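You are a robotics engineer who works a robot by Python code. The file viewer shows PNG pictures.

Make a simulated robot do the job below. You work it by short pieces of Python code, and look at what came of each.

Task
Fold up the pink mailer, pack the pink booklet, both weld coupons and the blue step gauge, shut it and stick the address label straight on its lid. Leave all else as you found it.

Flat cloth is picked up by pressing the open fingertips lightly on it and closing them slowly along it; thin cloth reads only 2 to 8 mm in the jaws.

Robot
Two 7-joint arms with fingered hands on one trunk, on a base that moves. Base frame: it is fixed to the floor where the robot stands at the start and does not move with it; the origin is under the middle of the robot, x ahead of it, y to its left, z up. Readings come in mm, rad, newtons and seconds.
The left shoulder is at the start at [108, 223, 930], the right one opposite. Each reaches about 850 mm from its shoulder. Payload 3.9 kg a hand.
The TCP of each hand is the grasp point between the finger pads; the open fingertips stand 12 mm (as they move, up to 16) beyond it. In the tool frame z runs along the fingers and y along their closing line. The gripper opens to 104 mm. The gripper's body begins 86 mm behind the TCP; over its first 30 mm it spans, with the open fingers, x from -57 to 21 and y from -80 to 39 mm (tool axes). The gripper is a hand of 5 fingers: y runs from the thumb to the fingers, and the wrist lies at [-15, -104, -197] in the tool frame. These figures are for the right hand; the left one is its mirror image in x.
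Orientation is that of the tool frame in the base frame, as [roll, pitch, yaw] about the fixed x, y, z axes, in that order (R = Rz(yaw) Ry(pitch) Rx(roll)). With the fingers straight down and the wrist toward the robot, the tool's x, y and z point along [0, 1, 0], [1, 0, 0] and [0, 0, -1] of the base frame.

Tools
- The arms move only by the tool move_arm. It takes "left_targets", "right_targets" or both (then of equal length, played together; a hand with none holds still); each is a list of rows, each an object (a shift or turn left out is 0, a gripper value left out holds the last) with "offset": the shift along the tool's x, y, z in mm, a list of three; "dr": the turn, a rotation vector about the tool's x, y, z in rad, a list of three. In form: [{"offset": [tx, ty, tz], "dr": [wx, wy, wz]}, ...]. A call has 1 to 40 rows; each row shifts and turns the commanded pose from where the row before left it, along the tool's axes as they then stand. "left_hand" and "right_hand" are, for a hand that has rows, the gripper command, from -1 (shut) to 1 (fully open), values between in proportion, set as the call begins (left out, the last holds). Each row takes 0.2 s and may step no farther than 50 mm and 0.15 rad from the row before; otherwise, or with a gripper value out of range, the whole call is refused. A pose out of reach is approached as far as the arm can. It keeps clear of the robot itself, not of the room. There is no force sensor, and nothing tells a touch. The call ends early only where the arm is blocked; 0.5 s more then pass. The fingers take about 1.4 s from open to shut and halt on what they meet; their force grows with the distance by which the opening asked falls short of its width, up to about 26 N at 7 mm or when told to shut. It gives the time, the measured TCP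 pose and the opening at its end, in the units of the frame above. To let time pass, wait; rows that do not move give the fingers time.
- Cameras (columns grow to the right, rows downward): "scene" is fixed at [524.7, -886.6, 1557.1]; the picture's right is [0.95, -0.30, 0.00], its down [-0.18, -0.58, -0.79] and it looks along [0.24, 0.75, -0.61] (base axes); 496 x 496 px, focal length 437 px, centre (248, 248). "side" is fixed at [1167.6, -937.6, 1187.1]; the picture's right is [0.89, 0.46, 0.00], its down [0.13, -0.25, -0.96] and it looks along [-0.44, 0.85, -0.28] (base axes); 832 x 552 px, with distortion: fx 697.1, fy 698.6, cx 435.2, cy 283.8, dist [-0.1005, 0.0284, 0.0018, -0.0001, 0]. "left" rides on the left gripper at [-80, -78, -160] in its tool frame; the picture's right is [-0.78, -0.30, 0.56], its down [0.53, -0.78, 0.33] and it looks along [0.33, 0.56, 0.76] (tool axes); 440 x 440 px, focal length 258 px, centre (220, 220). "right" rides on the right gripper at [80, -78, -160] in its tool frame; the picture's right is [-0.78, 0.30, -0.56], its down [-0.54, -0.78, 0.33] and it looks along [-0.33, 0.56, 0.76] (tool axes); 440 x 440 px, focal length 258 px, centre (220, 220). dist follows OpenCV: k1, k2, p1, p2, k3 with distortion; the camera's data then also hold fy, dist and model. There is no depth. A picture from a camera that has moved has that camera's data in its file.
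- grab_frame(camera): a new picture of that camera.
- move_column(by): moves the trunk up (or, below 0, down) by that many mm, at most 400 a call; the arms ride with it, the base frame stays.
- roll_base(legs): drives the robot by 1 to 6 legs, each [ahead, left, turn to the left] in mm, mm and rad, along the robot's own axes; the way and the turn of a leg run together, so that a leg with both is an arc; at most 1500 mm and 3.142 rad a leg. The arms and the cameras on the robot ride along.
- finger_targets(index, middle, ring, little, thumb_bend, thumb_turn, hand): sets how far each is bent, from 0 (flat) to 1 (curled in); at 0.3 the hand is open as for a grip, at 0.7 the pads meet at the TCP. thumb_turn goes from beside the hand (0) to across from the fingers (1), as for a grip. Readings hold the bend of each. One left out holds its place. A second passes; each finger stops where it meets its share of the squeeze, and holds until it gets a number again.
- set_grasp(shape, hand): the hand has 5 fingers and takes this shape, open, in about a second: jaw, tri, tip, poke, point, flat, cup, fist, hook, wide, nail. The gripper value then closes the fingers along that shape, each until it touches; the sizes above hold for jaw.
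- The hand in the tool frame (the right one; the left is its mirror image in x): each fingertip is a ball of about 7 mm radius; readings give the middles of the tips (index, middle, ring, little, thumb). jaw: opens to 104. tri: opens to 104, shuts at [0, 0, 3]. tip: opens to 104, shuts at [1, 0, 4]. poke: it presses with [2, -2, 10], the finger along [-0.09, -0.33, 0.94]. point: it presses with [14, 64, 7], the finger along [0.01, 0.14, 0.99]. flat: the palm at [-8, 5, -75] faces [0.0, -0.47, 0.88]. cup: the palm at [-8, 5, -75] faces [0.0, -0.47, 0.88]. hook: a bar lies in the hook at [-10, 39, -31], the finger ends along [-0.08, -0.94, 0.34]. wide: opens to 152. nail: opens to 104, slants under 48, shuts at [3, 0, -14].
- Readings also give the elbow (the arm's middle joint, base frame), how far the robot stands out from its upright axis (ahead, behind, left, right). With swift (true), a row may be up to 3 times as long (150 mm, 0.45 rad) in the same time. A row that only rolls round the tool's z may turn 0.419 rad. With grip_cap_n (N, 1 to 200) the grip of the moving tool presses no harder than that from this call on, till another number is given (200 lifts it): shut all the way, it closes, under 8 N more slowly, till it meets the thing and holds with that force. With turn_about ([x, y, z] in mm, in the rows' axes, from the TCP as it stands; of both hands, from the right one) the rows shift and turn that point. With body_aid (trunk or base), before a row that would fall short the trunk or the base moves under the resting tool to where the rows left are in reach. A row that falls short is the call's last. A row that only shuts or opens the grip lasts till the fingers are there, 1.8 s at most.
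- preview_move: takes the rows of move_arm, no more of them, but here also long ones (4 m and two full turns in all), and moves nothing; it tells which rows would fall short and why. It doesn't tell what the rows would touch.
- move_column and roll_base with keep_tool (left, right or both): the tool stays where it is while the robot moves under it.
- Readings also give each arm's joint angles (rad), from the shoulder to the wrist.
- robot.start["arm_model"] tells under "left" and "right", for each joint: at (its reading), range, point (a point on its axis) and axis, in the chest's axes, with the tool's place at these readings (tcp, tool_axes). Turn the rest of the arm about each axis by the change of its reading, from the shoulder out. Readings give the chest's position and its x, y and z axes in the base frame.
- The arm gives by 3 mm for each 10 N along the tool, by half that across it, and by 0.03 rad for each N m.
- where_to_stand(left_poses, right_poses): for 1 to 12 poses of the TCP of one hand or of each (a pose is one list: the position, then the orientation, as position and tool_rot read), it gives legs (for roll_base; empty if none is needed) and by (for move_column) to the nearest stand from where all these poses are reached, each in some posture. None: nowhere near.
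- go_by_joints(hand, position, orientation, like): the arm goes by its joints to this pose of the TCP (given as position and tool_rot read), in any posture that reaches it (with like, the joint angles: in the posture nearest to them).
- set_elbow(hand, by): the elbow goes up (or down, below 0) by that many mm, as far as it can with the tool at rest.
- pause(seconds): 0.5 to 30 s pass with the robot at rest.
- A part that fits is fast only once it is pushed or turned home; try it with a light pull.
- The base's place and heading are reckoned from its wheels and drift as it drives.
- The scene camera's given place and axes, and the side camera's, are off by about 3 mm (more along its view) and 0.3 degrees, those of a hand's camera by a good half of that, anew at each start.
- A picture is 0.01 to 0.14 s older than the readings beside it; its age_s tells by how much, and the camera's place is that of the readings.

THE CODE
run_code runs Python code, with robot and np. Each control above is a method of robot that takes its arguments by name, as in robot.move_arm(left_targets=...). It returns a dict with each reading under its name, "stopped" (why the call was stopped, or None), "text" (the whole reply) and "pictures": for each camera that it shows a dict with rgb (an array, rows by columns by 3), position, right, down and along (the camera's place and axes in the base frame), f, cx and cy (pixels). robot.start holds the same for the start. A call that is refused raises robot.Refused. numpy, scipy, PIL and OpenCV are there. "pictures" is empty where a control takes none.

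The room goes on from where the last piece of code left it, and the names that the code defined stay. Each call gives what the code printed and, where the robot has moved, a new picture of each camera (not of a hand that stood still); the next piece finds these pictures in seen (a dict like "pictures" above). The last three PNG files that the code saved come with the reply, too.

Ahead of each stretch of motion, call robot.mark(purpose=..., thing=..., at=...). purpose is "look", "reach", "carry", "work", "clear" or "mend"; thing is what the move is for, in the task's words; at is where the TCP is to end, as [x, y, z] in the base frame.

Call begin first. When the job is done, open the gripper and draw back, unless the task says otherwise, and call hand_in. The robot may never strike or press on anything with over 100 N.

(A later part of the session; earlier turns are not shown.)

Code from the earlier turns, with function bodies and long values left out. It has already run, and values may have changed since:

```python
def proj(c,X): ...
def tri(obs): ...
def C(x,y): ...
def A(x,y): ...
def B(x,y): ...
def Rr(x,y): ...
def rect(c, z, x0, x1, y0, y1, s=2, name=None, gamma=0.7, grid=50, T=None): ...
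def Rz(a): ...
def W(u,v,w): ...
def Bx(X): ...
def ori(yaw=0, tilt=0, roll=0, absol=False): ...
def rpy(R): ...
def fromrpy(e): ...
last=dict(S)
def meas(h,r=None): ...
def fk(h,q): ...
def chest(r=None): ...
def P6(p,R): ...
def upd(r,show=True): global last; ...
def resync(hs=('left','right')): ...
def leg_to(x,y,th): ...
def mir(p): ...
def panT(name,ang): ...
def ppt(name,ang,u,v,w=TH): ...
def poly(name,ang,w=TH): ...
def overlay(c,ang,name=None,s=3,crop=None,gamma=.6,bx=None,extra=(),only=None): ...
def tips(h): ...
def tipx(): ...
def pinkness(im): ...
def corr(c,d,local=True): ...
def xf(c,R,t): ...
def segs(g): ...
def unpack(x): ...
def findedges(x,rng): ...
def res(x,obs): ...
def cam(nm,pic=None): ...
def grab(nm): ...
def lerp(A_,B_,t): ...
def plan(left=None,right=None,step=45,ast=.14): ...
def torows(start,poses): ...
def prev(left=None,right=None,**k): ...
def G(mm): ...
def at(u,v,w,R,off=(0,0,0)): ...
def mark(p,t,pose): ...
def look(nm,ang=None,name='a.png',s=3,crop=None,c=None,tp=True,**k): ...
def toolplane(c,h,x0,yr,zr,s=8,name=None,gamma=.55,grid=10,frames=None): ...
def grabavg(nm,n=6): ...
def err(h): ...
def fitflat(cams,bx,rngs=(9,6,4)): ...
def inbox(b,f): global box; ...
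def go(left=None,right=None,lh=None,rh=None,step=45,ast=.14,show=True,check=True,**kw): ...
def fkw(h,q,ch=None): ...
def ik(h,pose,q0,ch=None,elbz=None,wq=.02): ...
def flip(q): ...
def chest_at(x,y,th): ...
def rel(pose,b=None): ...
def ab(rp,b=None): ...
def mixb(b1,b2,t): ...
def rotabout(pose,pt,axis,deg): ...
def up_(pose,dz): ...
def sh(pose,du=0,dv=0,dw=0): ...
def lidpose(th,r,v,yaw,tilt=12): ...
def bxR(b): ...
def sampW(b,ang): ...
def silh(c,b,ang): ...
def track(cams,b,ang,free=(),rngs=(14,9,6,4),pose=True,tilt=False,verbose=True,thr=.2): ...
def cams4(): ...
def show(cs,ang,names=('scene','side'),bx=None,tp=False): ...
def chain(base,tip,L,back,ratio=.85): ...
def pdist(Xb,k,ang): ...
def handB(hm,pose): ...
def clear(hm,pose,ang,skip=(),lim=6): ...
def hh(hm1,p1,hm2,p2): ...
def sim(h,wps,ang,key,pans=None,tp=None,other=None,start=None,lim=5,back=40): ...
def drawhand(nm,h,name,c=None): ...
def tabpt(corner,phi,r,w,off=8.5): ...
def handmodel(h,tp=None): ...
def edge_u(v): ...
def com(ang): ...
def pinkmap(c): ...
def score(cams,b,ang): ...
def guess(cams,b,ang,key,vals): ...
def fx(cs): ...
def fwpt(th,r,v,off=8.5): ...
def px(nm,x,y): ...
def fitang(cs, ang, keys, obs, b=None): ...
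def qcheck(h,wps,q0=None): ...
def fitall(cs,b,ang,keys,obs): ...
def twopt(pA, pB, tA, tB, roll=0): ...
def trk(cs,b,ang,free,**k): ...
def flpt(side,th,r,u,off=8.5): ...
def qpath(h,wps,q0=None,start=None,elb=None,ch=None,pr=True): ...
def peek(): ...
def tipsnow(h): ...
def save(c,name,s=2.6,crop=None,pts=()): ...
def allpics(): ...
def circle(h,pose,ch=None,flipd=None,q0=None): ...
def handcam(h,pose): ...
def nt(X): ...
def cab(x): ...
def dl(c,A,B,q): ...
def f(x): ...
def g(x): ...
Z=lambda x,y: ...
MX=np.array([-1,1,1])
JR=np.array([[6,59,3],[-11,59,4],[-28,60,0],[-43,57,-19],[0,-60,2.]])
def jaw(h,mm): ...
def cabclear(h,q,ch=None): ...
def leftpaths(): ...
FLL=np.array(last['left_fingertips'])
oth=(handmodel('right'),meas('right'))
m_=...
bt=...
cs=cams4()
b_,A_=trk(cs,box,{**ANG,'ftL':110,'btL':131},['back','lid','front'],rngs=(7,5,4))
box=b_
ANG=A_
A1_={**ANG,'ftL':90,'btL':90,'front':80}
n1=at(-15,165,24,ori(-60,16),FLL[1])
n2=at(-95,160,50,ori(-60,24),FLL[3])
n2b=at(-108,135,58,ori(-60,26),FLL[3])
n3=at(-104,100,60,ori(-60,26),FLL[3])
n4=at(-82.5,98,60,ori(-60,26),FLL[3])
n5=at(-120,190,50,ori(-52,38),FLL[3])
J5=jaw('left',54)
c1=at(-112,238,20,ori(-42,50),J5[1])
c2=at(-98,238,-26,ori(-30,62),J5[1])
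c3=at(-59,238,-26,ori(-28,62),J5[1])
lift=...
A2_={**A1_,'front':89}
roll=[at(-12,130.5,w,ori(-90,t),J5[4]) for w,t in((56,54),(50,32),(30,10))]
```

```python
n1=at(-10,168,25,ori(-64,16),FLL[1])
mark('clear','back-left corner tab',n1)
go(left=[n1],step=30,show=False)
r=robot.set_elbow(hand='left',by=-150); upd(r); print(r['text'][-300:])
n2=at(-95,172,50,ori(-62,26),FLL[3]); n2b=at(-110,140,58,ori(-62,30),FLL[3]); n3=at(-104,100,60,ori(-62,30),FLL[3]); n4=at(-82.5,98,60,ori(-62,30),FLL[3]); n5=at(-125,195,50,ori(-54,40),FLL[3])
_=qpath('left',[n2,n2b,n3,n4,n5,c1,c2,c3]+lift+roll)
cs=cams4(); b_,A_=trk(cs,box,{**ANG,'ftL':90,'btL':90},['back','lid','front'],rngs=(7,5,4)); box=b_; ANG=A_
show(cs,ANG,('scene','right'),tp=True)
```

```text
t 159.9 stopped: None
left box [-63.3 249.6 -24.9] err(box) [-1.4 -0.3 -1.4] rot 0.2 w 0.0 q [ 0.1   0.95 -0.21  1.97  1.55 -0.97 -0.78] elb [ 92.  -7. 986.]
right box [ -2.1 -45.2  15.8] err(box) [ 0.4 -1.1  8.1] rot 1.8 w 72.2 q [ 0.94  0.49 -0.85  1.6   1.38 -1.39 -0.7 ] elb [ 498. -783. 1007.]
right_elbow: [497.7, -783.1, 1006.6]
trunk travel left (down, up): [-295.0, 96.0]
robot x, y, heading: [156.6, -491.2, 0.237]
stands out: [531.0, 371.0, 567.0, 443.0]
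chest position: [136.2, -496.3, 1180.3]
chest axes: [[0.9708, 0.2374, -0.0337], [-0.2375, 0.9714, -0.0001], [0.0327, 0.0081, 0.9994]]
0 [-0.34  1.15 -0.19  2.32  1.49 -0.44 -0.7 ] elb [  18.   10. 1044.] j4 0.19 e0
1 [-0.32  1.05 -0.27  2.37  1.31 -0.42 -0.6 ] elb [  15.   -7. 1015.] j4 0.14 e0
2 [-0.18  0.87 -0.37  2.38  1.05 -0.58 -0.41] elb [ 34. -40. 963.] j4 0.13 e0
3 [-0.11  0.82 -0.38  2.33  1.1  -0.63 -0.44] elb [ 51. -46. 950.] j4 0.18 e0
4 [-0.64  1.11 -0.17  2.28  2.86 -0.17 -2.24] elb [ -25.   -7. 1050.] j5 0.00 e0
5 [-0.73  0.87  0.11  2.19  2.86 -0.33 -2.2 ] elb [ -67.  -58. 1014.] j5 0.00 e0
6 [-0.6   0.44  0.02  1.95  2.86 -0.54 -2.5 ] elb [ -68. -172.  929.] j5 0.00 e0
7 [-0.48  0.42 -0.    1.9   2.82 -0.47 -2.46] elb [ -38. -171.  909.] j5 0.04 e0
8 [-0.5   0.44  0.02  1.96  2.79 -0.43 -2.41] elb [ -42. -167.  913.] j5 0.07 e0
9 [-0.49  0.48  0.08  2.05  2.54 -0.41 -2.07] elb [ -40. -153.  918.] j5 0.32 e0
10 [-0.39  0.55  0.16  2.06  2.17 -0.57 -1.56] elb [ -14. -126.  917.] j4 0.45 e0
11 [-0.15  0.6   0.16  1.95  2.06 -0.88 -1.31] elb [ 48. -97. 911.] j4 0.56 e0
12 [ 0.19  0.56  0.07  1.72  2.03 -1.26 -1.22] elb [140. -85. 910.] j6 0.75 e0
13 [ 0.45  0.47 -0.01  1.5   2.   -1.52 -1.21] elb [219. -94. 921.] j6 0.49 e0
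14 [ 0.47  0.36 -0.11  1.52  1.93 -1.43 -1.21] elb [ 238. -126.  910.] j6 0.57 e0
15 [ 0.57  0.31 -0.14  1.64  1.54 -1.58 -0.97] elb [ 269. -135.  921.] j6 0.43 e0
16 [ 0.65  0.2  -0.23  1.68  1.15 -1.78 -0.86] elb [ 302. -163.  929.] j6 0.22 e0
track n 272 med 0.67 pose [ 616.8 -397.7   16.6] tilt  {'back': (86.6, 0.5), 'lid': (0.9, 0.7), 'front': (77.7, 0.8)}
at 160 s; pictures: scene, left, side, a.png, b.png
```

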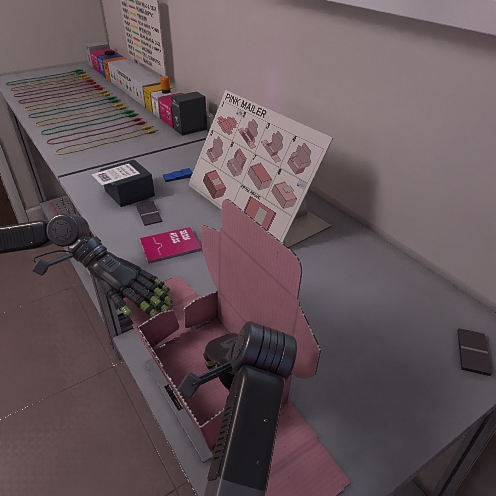

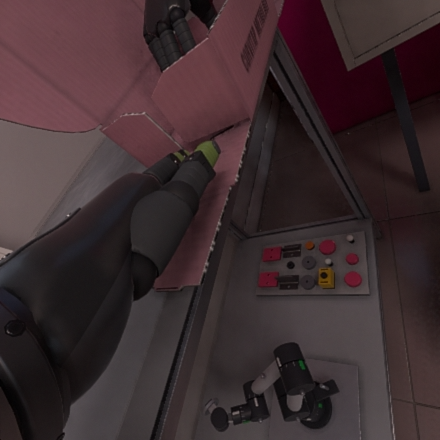

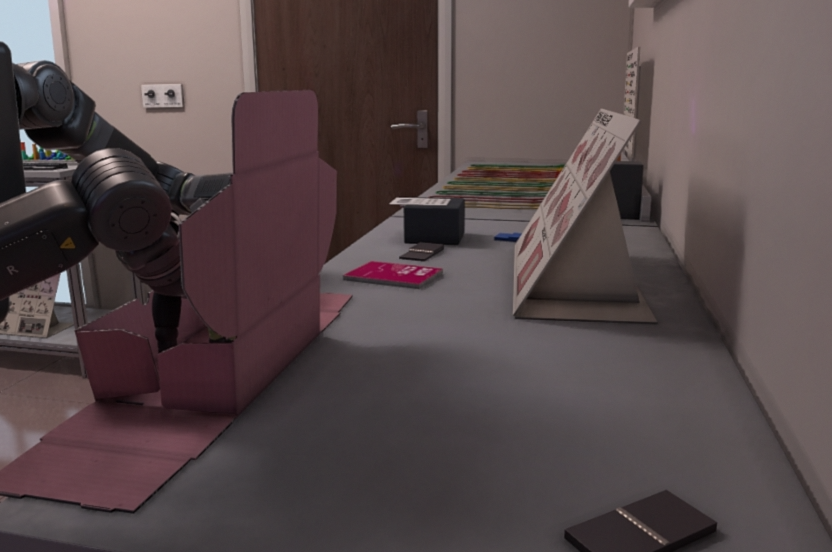

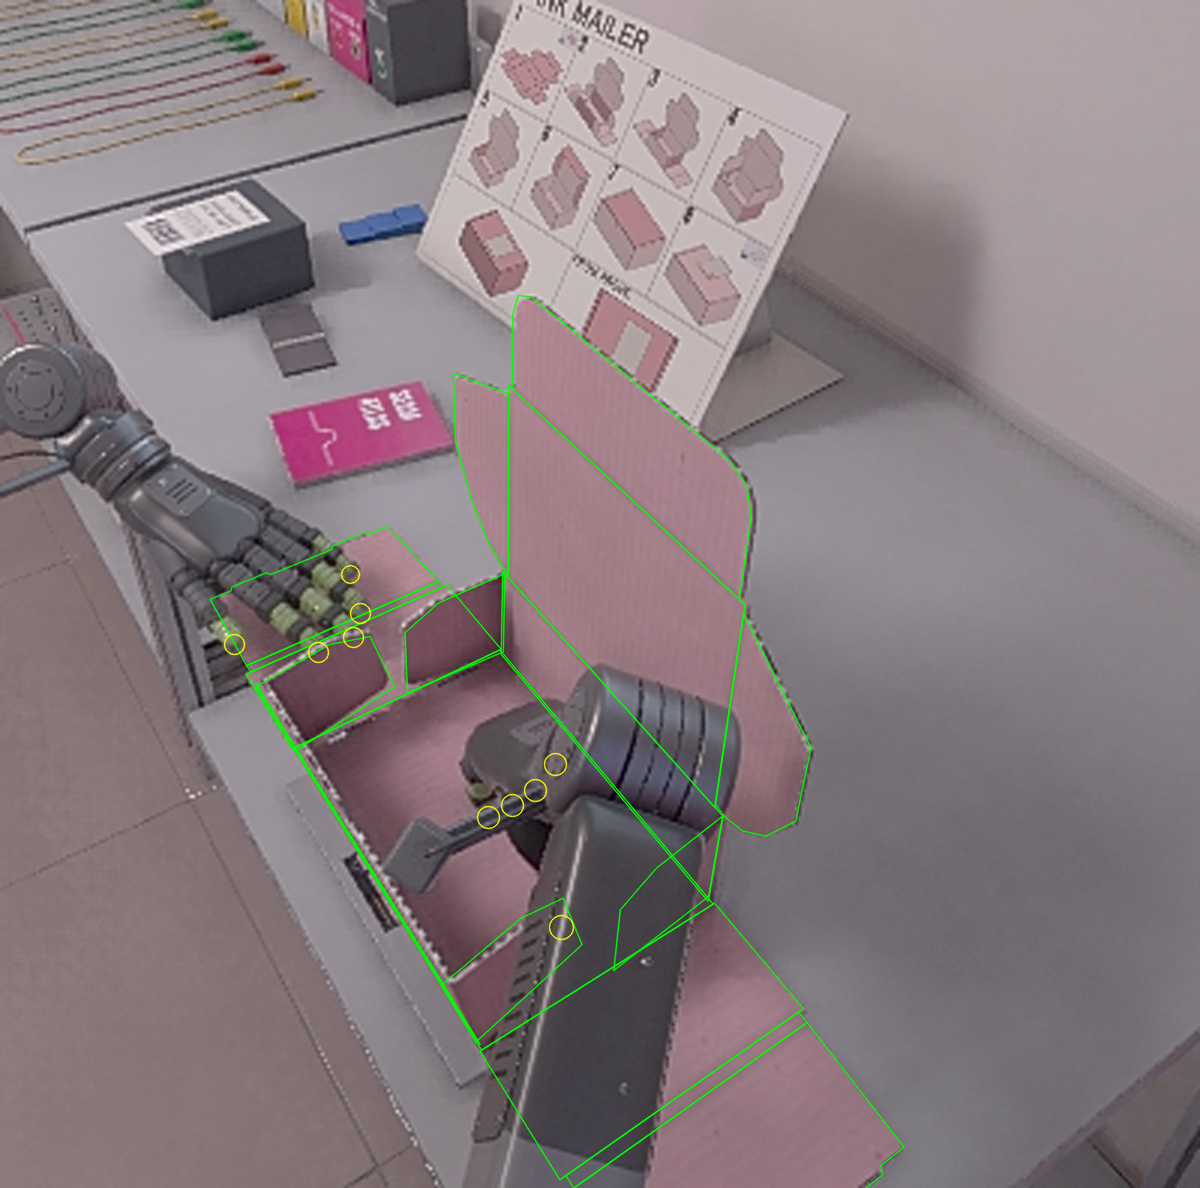

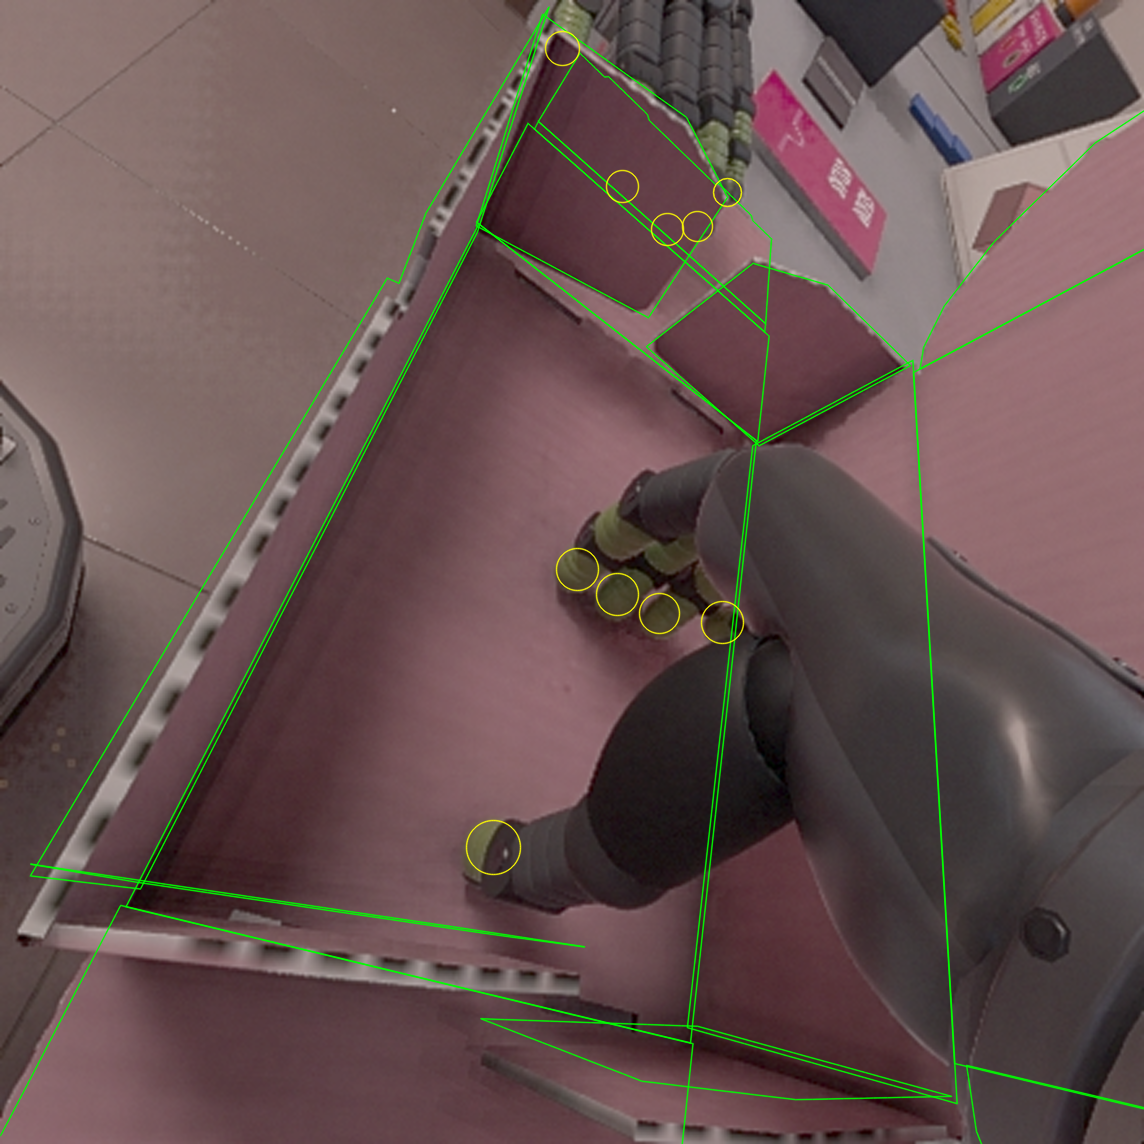

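```python
n5=at(-122,190,62,ori(-60,34),FLL[3])
A1_={**ANG,'front':79}
sim('left',[n2,n2b,n3],A1_,None,tp=FLL)
print(clear(handmodel('left',JR*MX),n5,{**ANG,'front':89},lim=30))
mark('work','front wall of the pink mailer',n4)
go(left=[n2,n2b,n3,n4],step=[45,35,35,11],show=False)
mark('reach','left side flap of the pink mailer',c3)
go(left=[lerp(n4,n3,.9),n5],step=[20,45],show=False)
upd(robot.set_grasp(shape='jaw',hand='left')); print(last['left_fingertips'],last['left_bend'])
cs=cams4(); b_,A_=trk(cs,box,{**ANG,'front':87},['back','lid','front'],rngs=(7,5,4)); box=b_; ANG=A_
show(cs,ANG,('right',),tp=True)
```

```text
0 None None None {} 
1 None None None {} 
2 None None None {} 
{}
t 164.2 stopped: None
left box [-190.4  200.2  -12.1] err(box) [-0.4  1.3 -1.3] rot 0.3 w 97.9 q [-0.65  0.87  0.13  2.33  1.75 -0.58 -1.12] elb [ -46.  -54. 1003.]
right box [ -1.7 -44.9  15.7] err(box) [ 0.6 -0.5  8. ] rot 1.8 w 71.9 q [ 0.94  0.49 -0.85  1.6   1.37 -1.39 -0.69] elb [ 499. -781. 1007.]
[[-5.4, 60.1, 1.8], [11.5, 62.9, 4.0], [26.2, 63.4, -0.9], [43.7, 61.4, -22.1], [-8.2, -53.1, 3.4]] [0.29, 0.28, 0.28, 0.24, 0.32, 0.9]
track n 266 med 0.47 pose [ 617.  -397.8   16.6] tilt  {'back': (86.9, 0.4), 'lid': (0.4, 0.6), 'front': (89.4, 0.7)}
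at 166 s; pictures: scene, left, side, a.png
```

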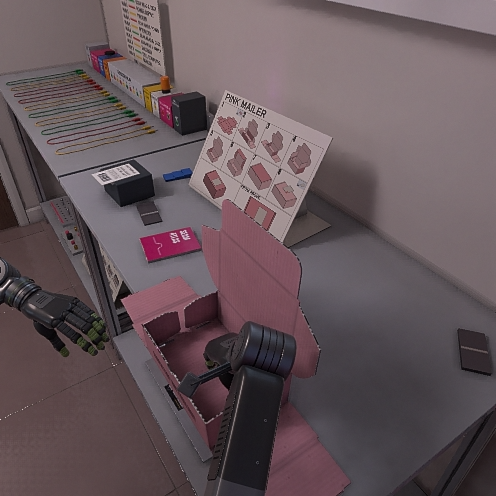

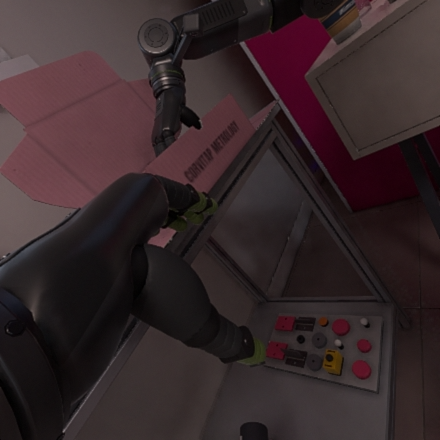

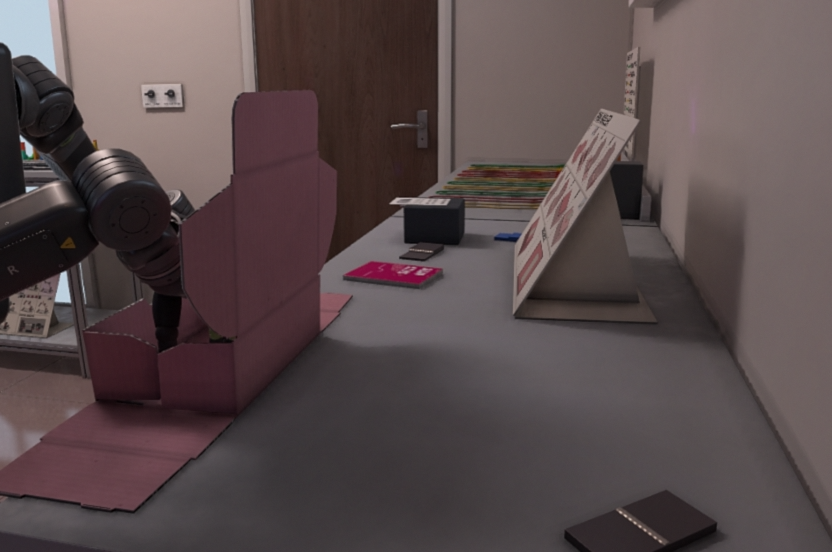

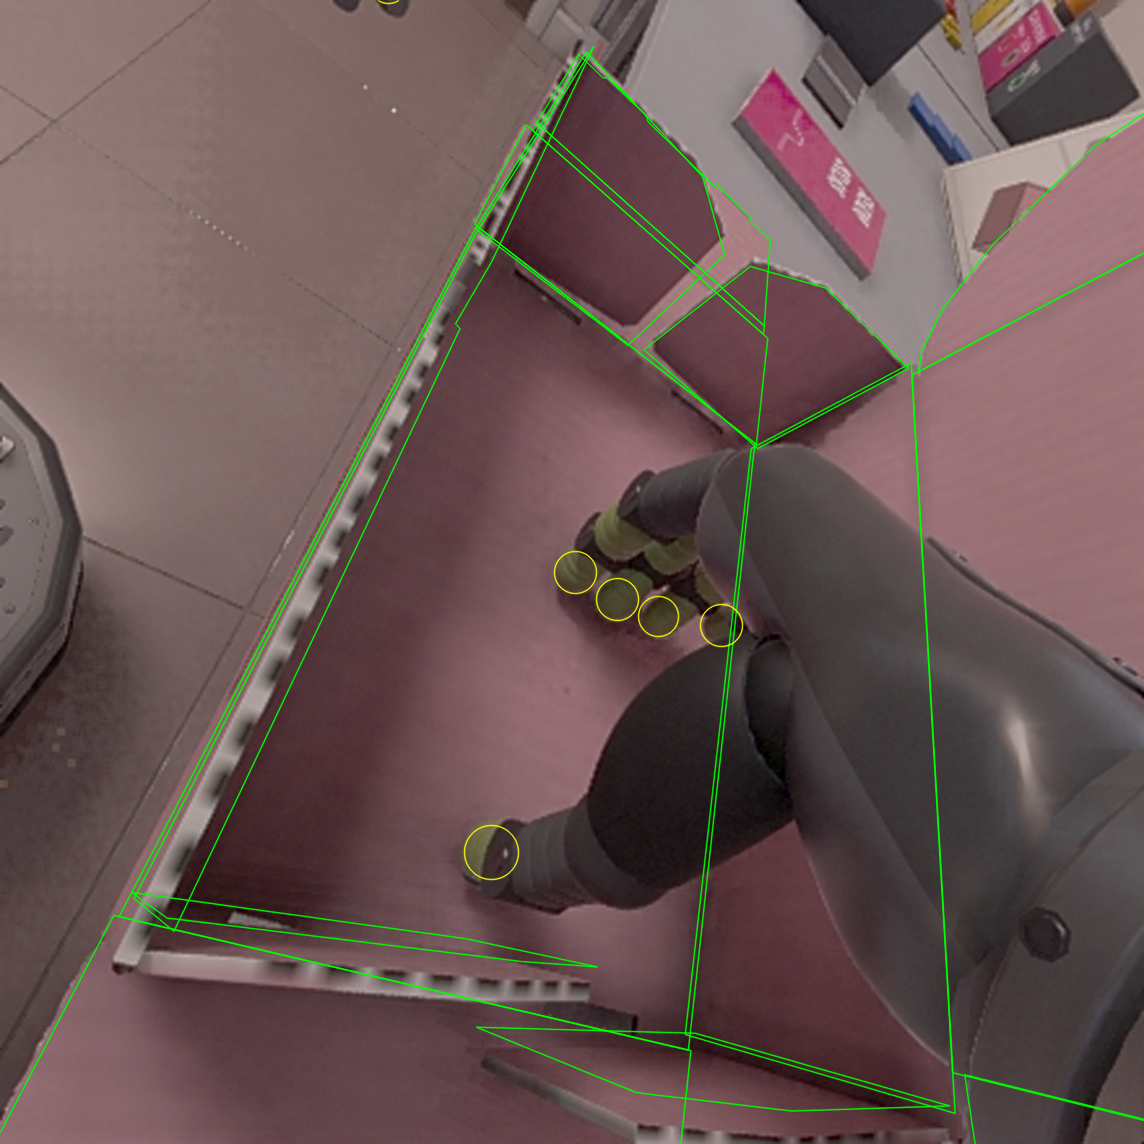

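```python
ANG={**ANG,'front':87.5,'ftL':88}
J6=jaw('left',60); J6[:,2]-=2.5
c1=at(-122,225,5,ori(-50,45),J6[1]); c2=at(-104,236,-40,ori(-40,56),J6[1]); c3=at(-62,236,-40,ori(-38,57),J6[1])
lift=[at(*flpt('L',th,r,u,off=o),ori(y,t),J6[1]) for th,r,u,y,t,o in((0,116,-61,-38,57,22),(15,114,-57,-41,57,20),(30,112,-48,-50,56,16),(45,112,-34,-62,55,13),(60,112,-16,-76,54,10),(75,112,-3,-88,53,9))]
sim('left',[c1,c2,c3],ANG,None,tp=J6,lim=12); sim('left',lift,ANG,'outL',pans=['outL','rimL','inL'],tp=J6,start=c3,lim=12)
roll=[at(-12,129.5,w,ori(-90,t),J6[4]) for w,t in((54,53),(48,33),(33,15))]
for p in roll: print(Bx(J6@p[1].T+p[0]).round(0)[[1,4]])
hmH=handmodel('right')
for a in (30,45,52,60,75): print(a,clear(hmH,meas('right'),{**ANG,'outL':91,'rimL':a,'inL':a},lim=20))
_=qpath('left',[c1,c2,c3]+lift+roll); r=prev(left=[c1,c2,c3]+lift+roll)
```

```text
0 None None None {} 
1 None None None {} 
2 None None None {'inL': (-5.6, 'ring1'), 'table': (10.8, 'ring3')} 
0 outL 10.0 (np.float64(0.1), 'inL', 'middle1') {'table': (9.8, 'ring3')} 
1 outL 24.5 (np.float64(0.7), 'inL', 'middle1') {'table': (6.9, 'ring3')} 
2 outL 37.5 (np.float64(0.6), 'inL', 'middle1') {} 
3 outL 49.5 (np.float64(0.2), 'inL', 'index2') {} 
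4 outL 63.0 (np.float64(0.2), 'inL', 'middle2') {} 
5 outL 76.5 (np.float64(0.7), 'inL', 'middle2') {} 
[[ -1.  83. 113.]
 [-12. 130.  54.]]
[[ -1.  66.  88.]
 [-12. 130.  48.]]
[[ -1.  57.  51.]
 [-12. 130.  33.]]
30 {'base': (1.4, 'thumb3'), 'ftR': (10.8, 'thumb3'), 'table': (3.4, 'thumb3')}
45 {'base': (1.4, 'thumb3'), 'ftR': (10.8, 'thumb3'), 'table': (3.4, 'thumb3')}
52 {'base': (1.4, 'thumb3'), 'inL': (18.2, 'middle1'), 'ftR': (10.8, 'thumb3'), 'table': (3.4, 'thumb3')}
60 {'base': (1.4, 'thumb3'), 'ftR': (10.8, 'thumb3'), 'table': (3.4, 'thumb3')}
75 {'base': (1.4, 'thumb3'), 'ftR': (10.8, 'thumb3'), 'table': (3.4, 'thumb3')}
0 [-0.68  0.86  0.13  2.15  2.41 -0.46 -1.76] elb [ -57.  -58. 1005.] j4 0.36 e0
1 [-0.58  0.66 -0.04  1.91  2.86 -0.56 -2.38] elb [ -54. -108.  955.] j5 0.00 e0
2 [-0.44  0.62 -0.07  1.84  2.8  -0.53 -2.31] elb [ -24. -112.  932.] j5 0.06 e0
3 [-0.46  0.65 -0.04  1.9   2.78 -0.48 -2.26] elb [ -27. -106.  938.] j5 0.08 e0
4 [-0.45  0.69  0.01  1.97  2.65 -0.48 -2.06] elb [-25. -93. 945.] j5 0.21 e0
5 [-0.34  0.73  0.06  1.97  2.41 -0.61 -1.7 ] elb [  1. -76. 944.] j5 0.46 e0
6 [-0.12  0.73  0.04  1.87  2.26 -0.86 -1.46] elb [ 54. -63. 935.] j5 0.60 e0
7 [ 0.19  0.65 -0.03  1.68  2.17 -1.19 -1.33] elb [133. -65. 924.] j5 0.70 e0
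8 [ 0.43  0.54 -0.1   1.49  2.1  -1.44 -1.29] elb [206. -78. 928.] j6 0.56 e0
9 [ 0.49  0.42 -0.2   1.54  1.99 -1.36 -1.22] elb [ 236. -109.  918.] j6 0.65 e0
10 [ 0.57  0.38 -0.22  1.64  1.62 -1.49 -0.98] elb [ 264. -117.  927.] j6 0.52 e0
11 [ 0.64  0.29 -0.28  1.68  1.3  -1.66 -0.86] elb [ 292. -139.  932.] j6 0.35 e0
23 rows: every row is in reach
left fingertips at the last pose, as now bent (base frame): [[587.0, -368.0, 936.0], [604.0, -364.0, 935.0], [619.0, -359.0, 939.0], [632.0, -347.0, 957.0], [560.0, -257.0, 908.0]]
at 169 s; pictures: scene, side
```

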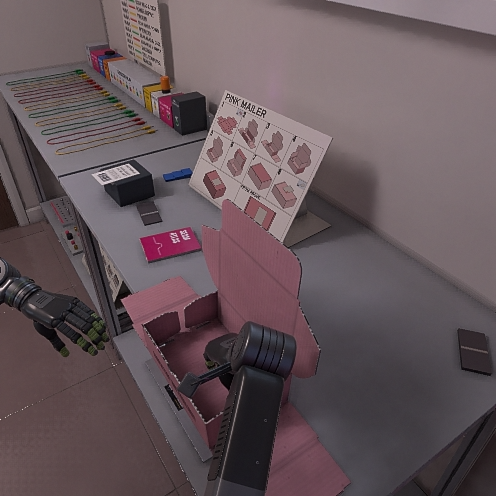

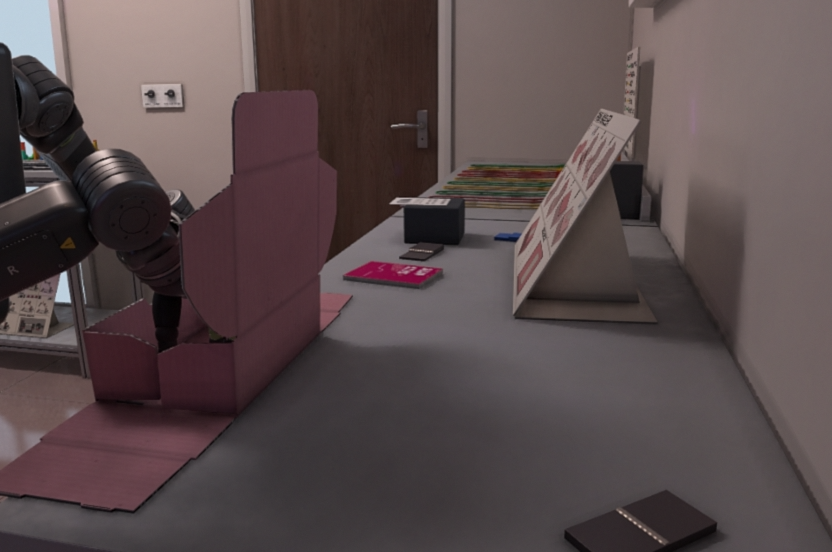

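```python
c2=at(-104,236,-46,ori(-40,56),J6[1]); c3=at(-63,236,-47,ori(-39,56),J6[1])
mark('reach','left side flap of the pink mailer',c3)
go(left=[c1,c2,c3],lh=G(60),step=[40,30,22],show=False)
mark('work','left side flap of the pink mailer',lift[-1])
go(left=lift,step=28)
cs=cams4(); b_,A_=trk(cs,box,{**ANG,'outL':76},['back','lid','front'],rngs=(7,5,4))
show(cs,A_,('scene','right','left'),bx=b_,tp=True); print(Bx(tips('left')).round(1),last['left_fingertips'])
```

```text
t 175.0 stopped: None
left box [-16.6 183.6  77.7] err(box) [-1.6 -0.8 -2.9] rot 0.1 w 59.4 q [ 0.44  0.66 -0.24  1.52  2.23 -1.33 -1.36] elb [194. -53. 949.]
right box [  1.  -43.7  15.8] err(box) [3.4 0.5 8.1] rot 1.8 w 72.3 q [ 0.94  0.49 -0.85  1.6   1.37 -1.39 -0.69] elb [ 498. -783. 1005.]
track n 251 med 0.57 pose [ 619.  -394.9   15. ] tilt  {'back': (86.6, 0.6), 'lid': (1.0, 0.9), 'front': (86.9, 0.9)}
[[-22.2 158.7 104.7]
 [ -4.9 158.4 106.2]
 [ 11.9 161.4 107.7]
 [ 27.1 170.2 116.8]
 [-17.7 203.8  46.1]] [[-6.5, 36.4, 3.4], [10.8, 38.2, 3.3], [27.7, 37.9, 0.4], [43.2, 40.2, -11.6], [-0.4, -37.4, 2.9]]
at 175 s; pictures: scene, left, side, a.png, b.png, c.png
```

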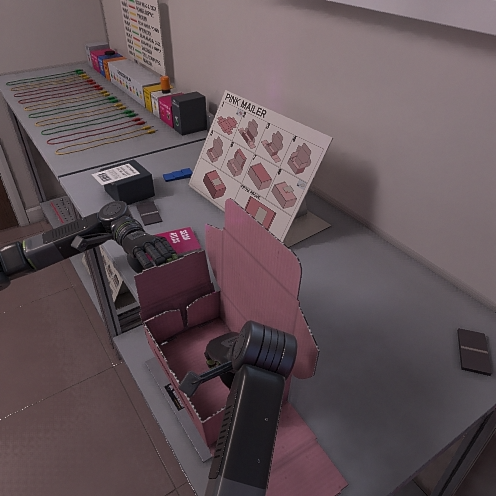

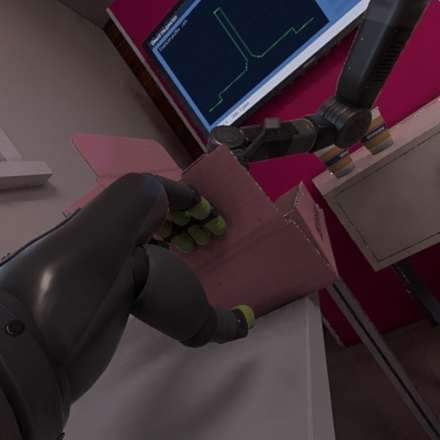

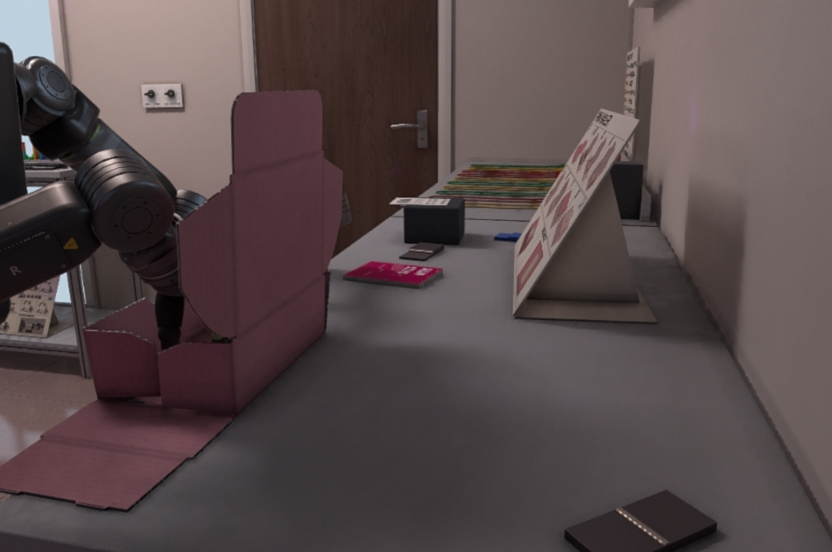

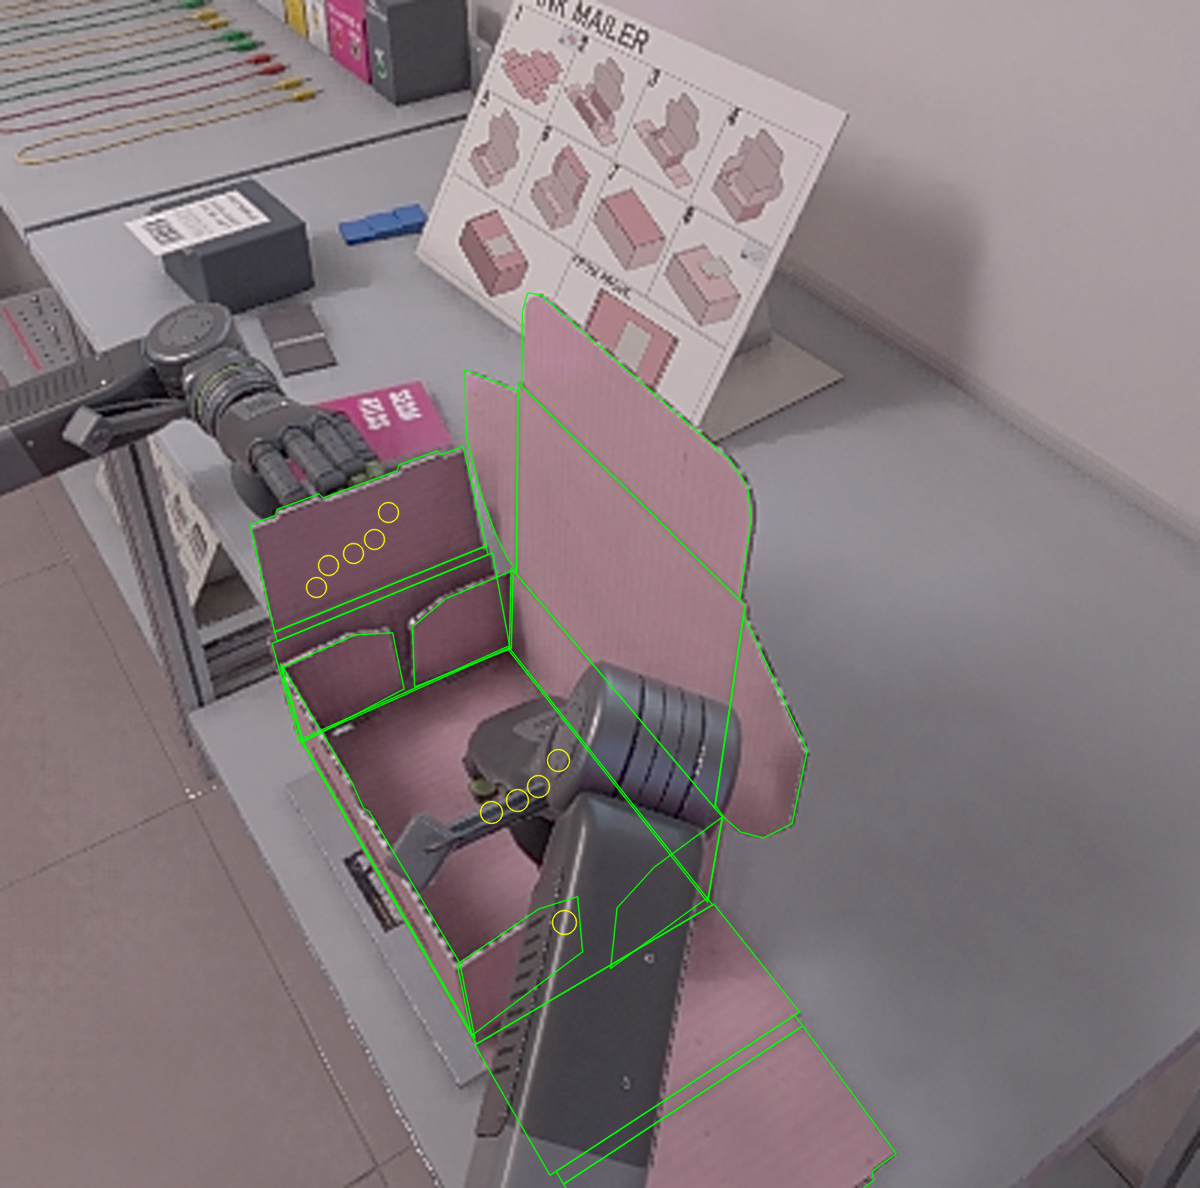

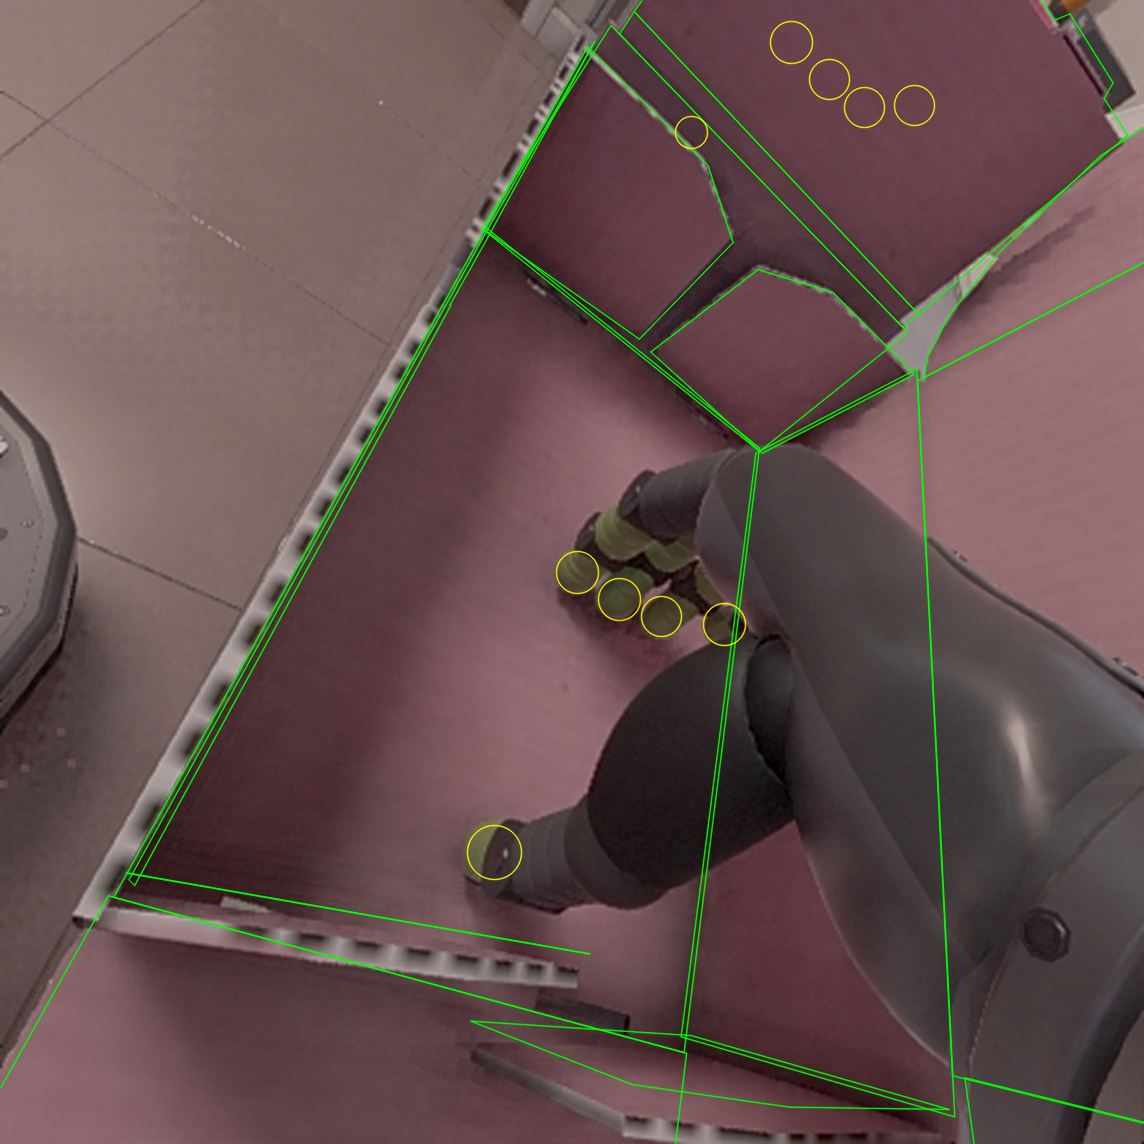

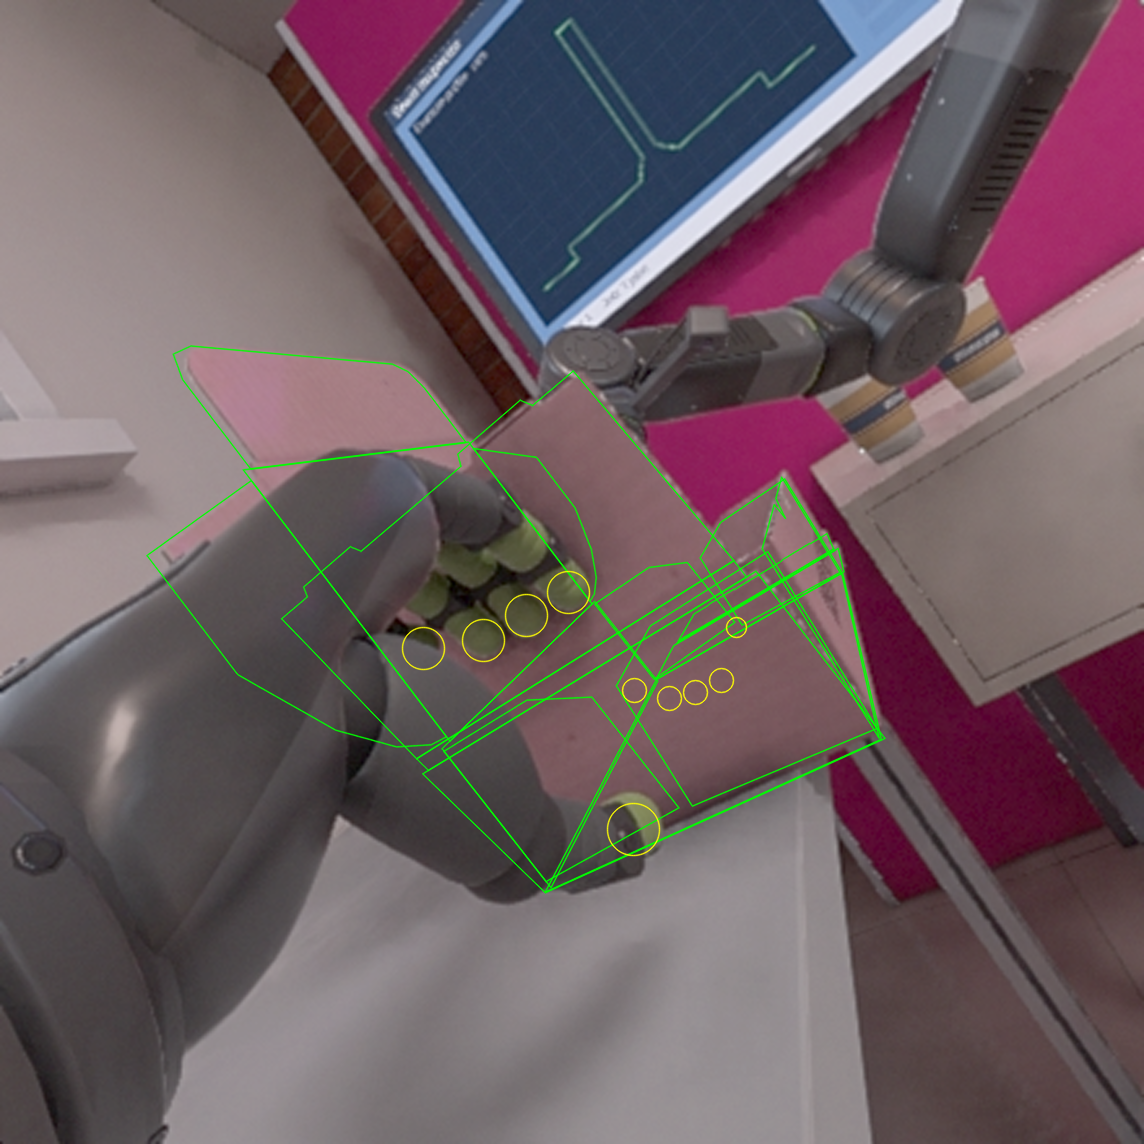

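```python
box=b_; ANG=A_
J6=np.array(last['left_fingertips'])
mid0=at(-1,125,114,ori(-90,53),J6[1])
roll=[at(-10,130,w,ori(-90,t),J6[4]) for w,t in((57,53),(51,33),(37,16))]
for p in roll: print(Bx(J6@p[1].T+p[0]).round(0)[[1,4]])
mark('work','left side wall of the pink mailer, rolled in',roll[-1])
go(left=[mid0]+roll,step=[20,16,16,16],ast=.1)
cs=cams4(); b_,A_=trk(cs,box,{**ANG,'outL':91,'rimL':65,'inL':60},['back','lid','front'],rngs=(7,5,4))
show(cs,A_,('scene','right','left'),bx=b_,tp=True); print(Bx(tips('left')).round(1),last['left_fingertips'])
```

```text
[[  1.  84. 117.]
 [-10. 130.  57.]]
[[  1.  66.  92.]
 [-10. 130.  51.]]
[[  1.  57.  57.]
 [-10. 130.  37.]]
t 178.0 stopped: None
left box [-11.3  93.8  48. ] err(box) [-1.7 -1.  -2.1] rot 0.1 w 59.3 q [ 0.85  0.61 -0.72  1.65  1.66 -1.29 -0.86] elb [ 292.  -49. 1001.]
right box [ -0.8 -45.9  16.1] err(box) [3.1 0.6 8.4] rot 2.2 w 72.2 q [ 0.94  0.48 -0.85  1.6   1.37 -1.39 -0.69] elb [ 499. -784. 1008.]
track n 281 med 0.5 pose [ 618.8 -394.3   14.9] tilt  {'back': (86.9, 0.5), 'lid': (0.4, 0.7), 'front': (87.0, 0.9)}
[[-17.9  57.9  54.7]
 [ -0.6  56.2  55.4]
 [ 16.3  57.3  58.1]
 [ 31.8  58.4  70.3]
 [-11.7 129.   34.9]] [[-6.5, 36.4, 3.4], [10.8, 38.2, 3.3], [27.7, 37.9, 0.4], [43.2, 40.2, -11.6], [-0.4, -37.4, 2.9]]
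at 178 s; pictures: scene, left, side, a.png, b.png, c.png
```

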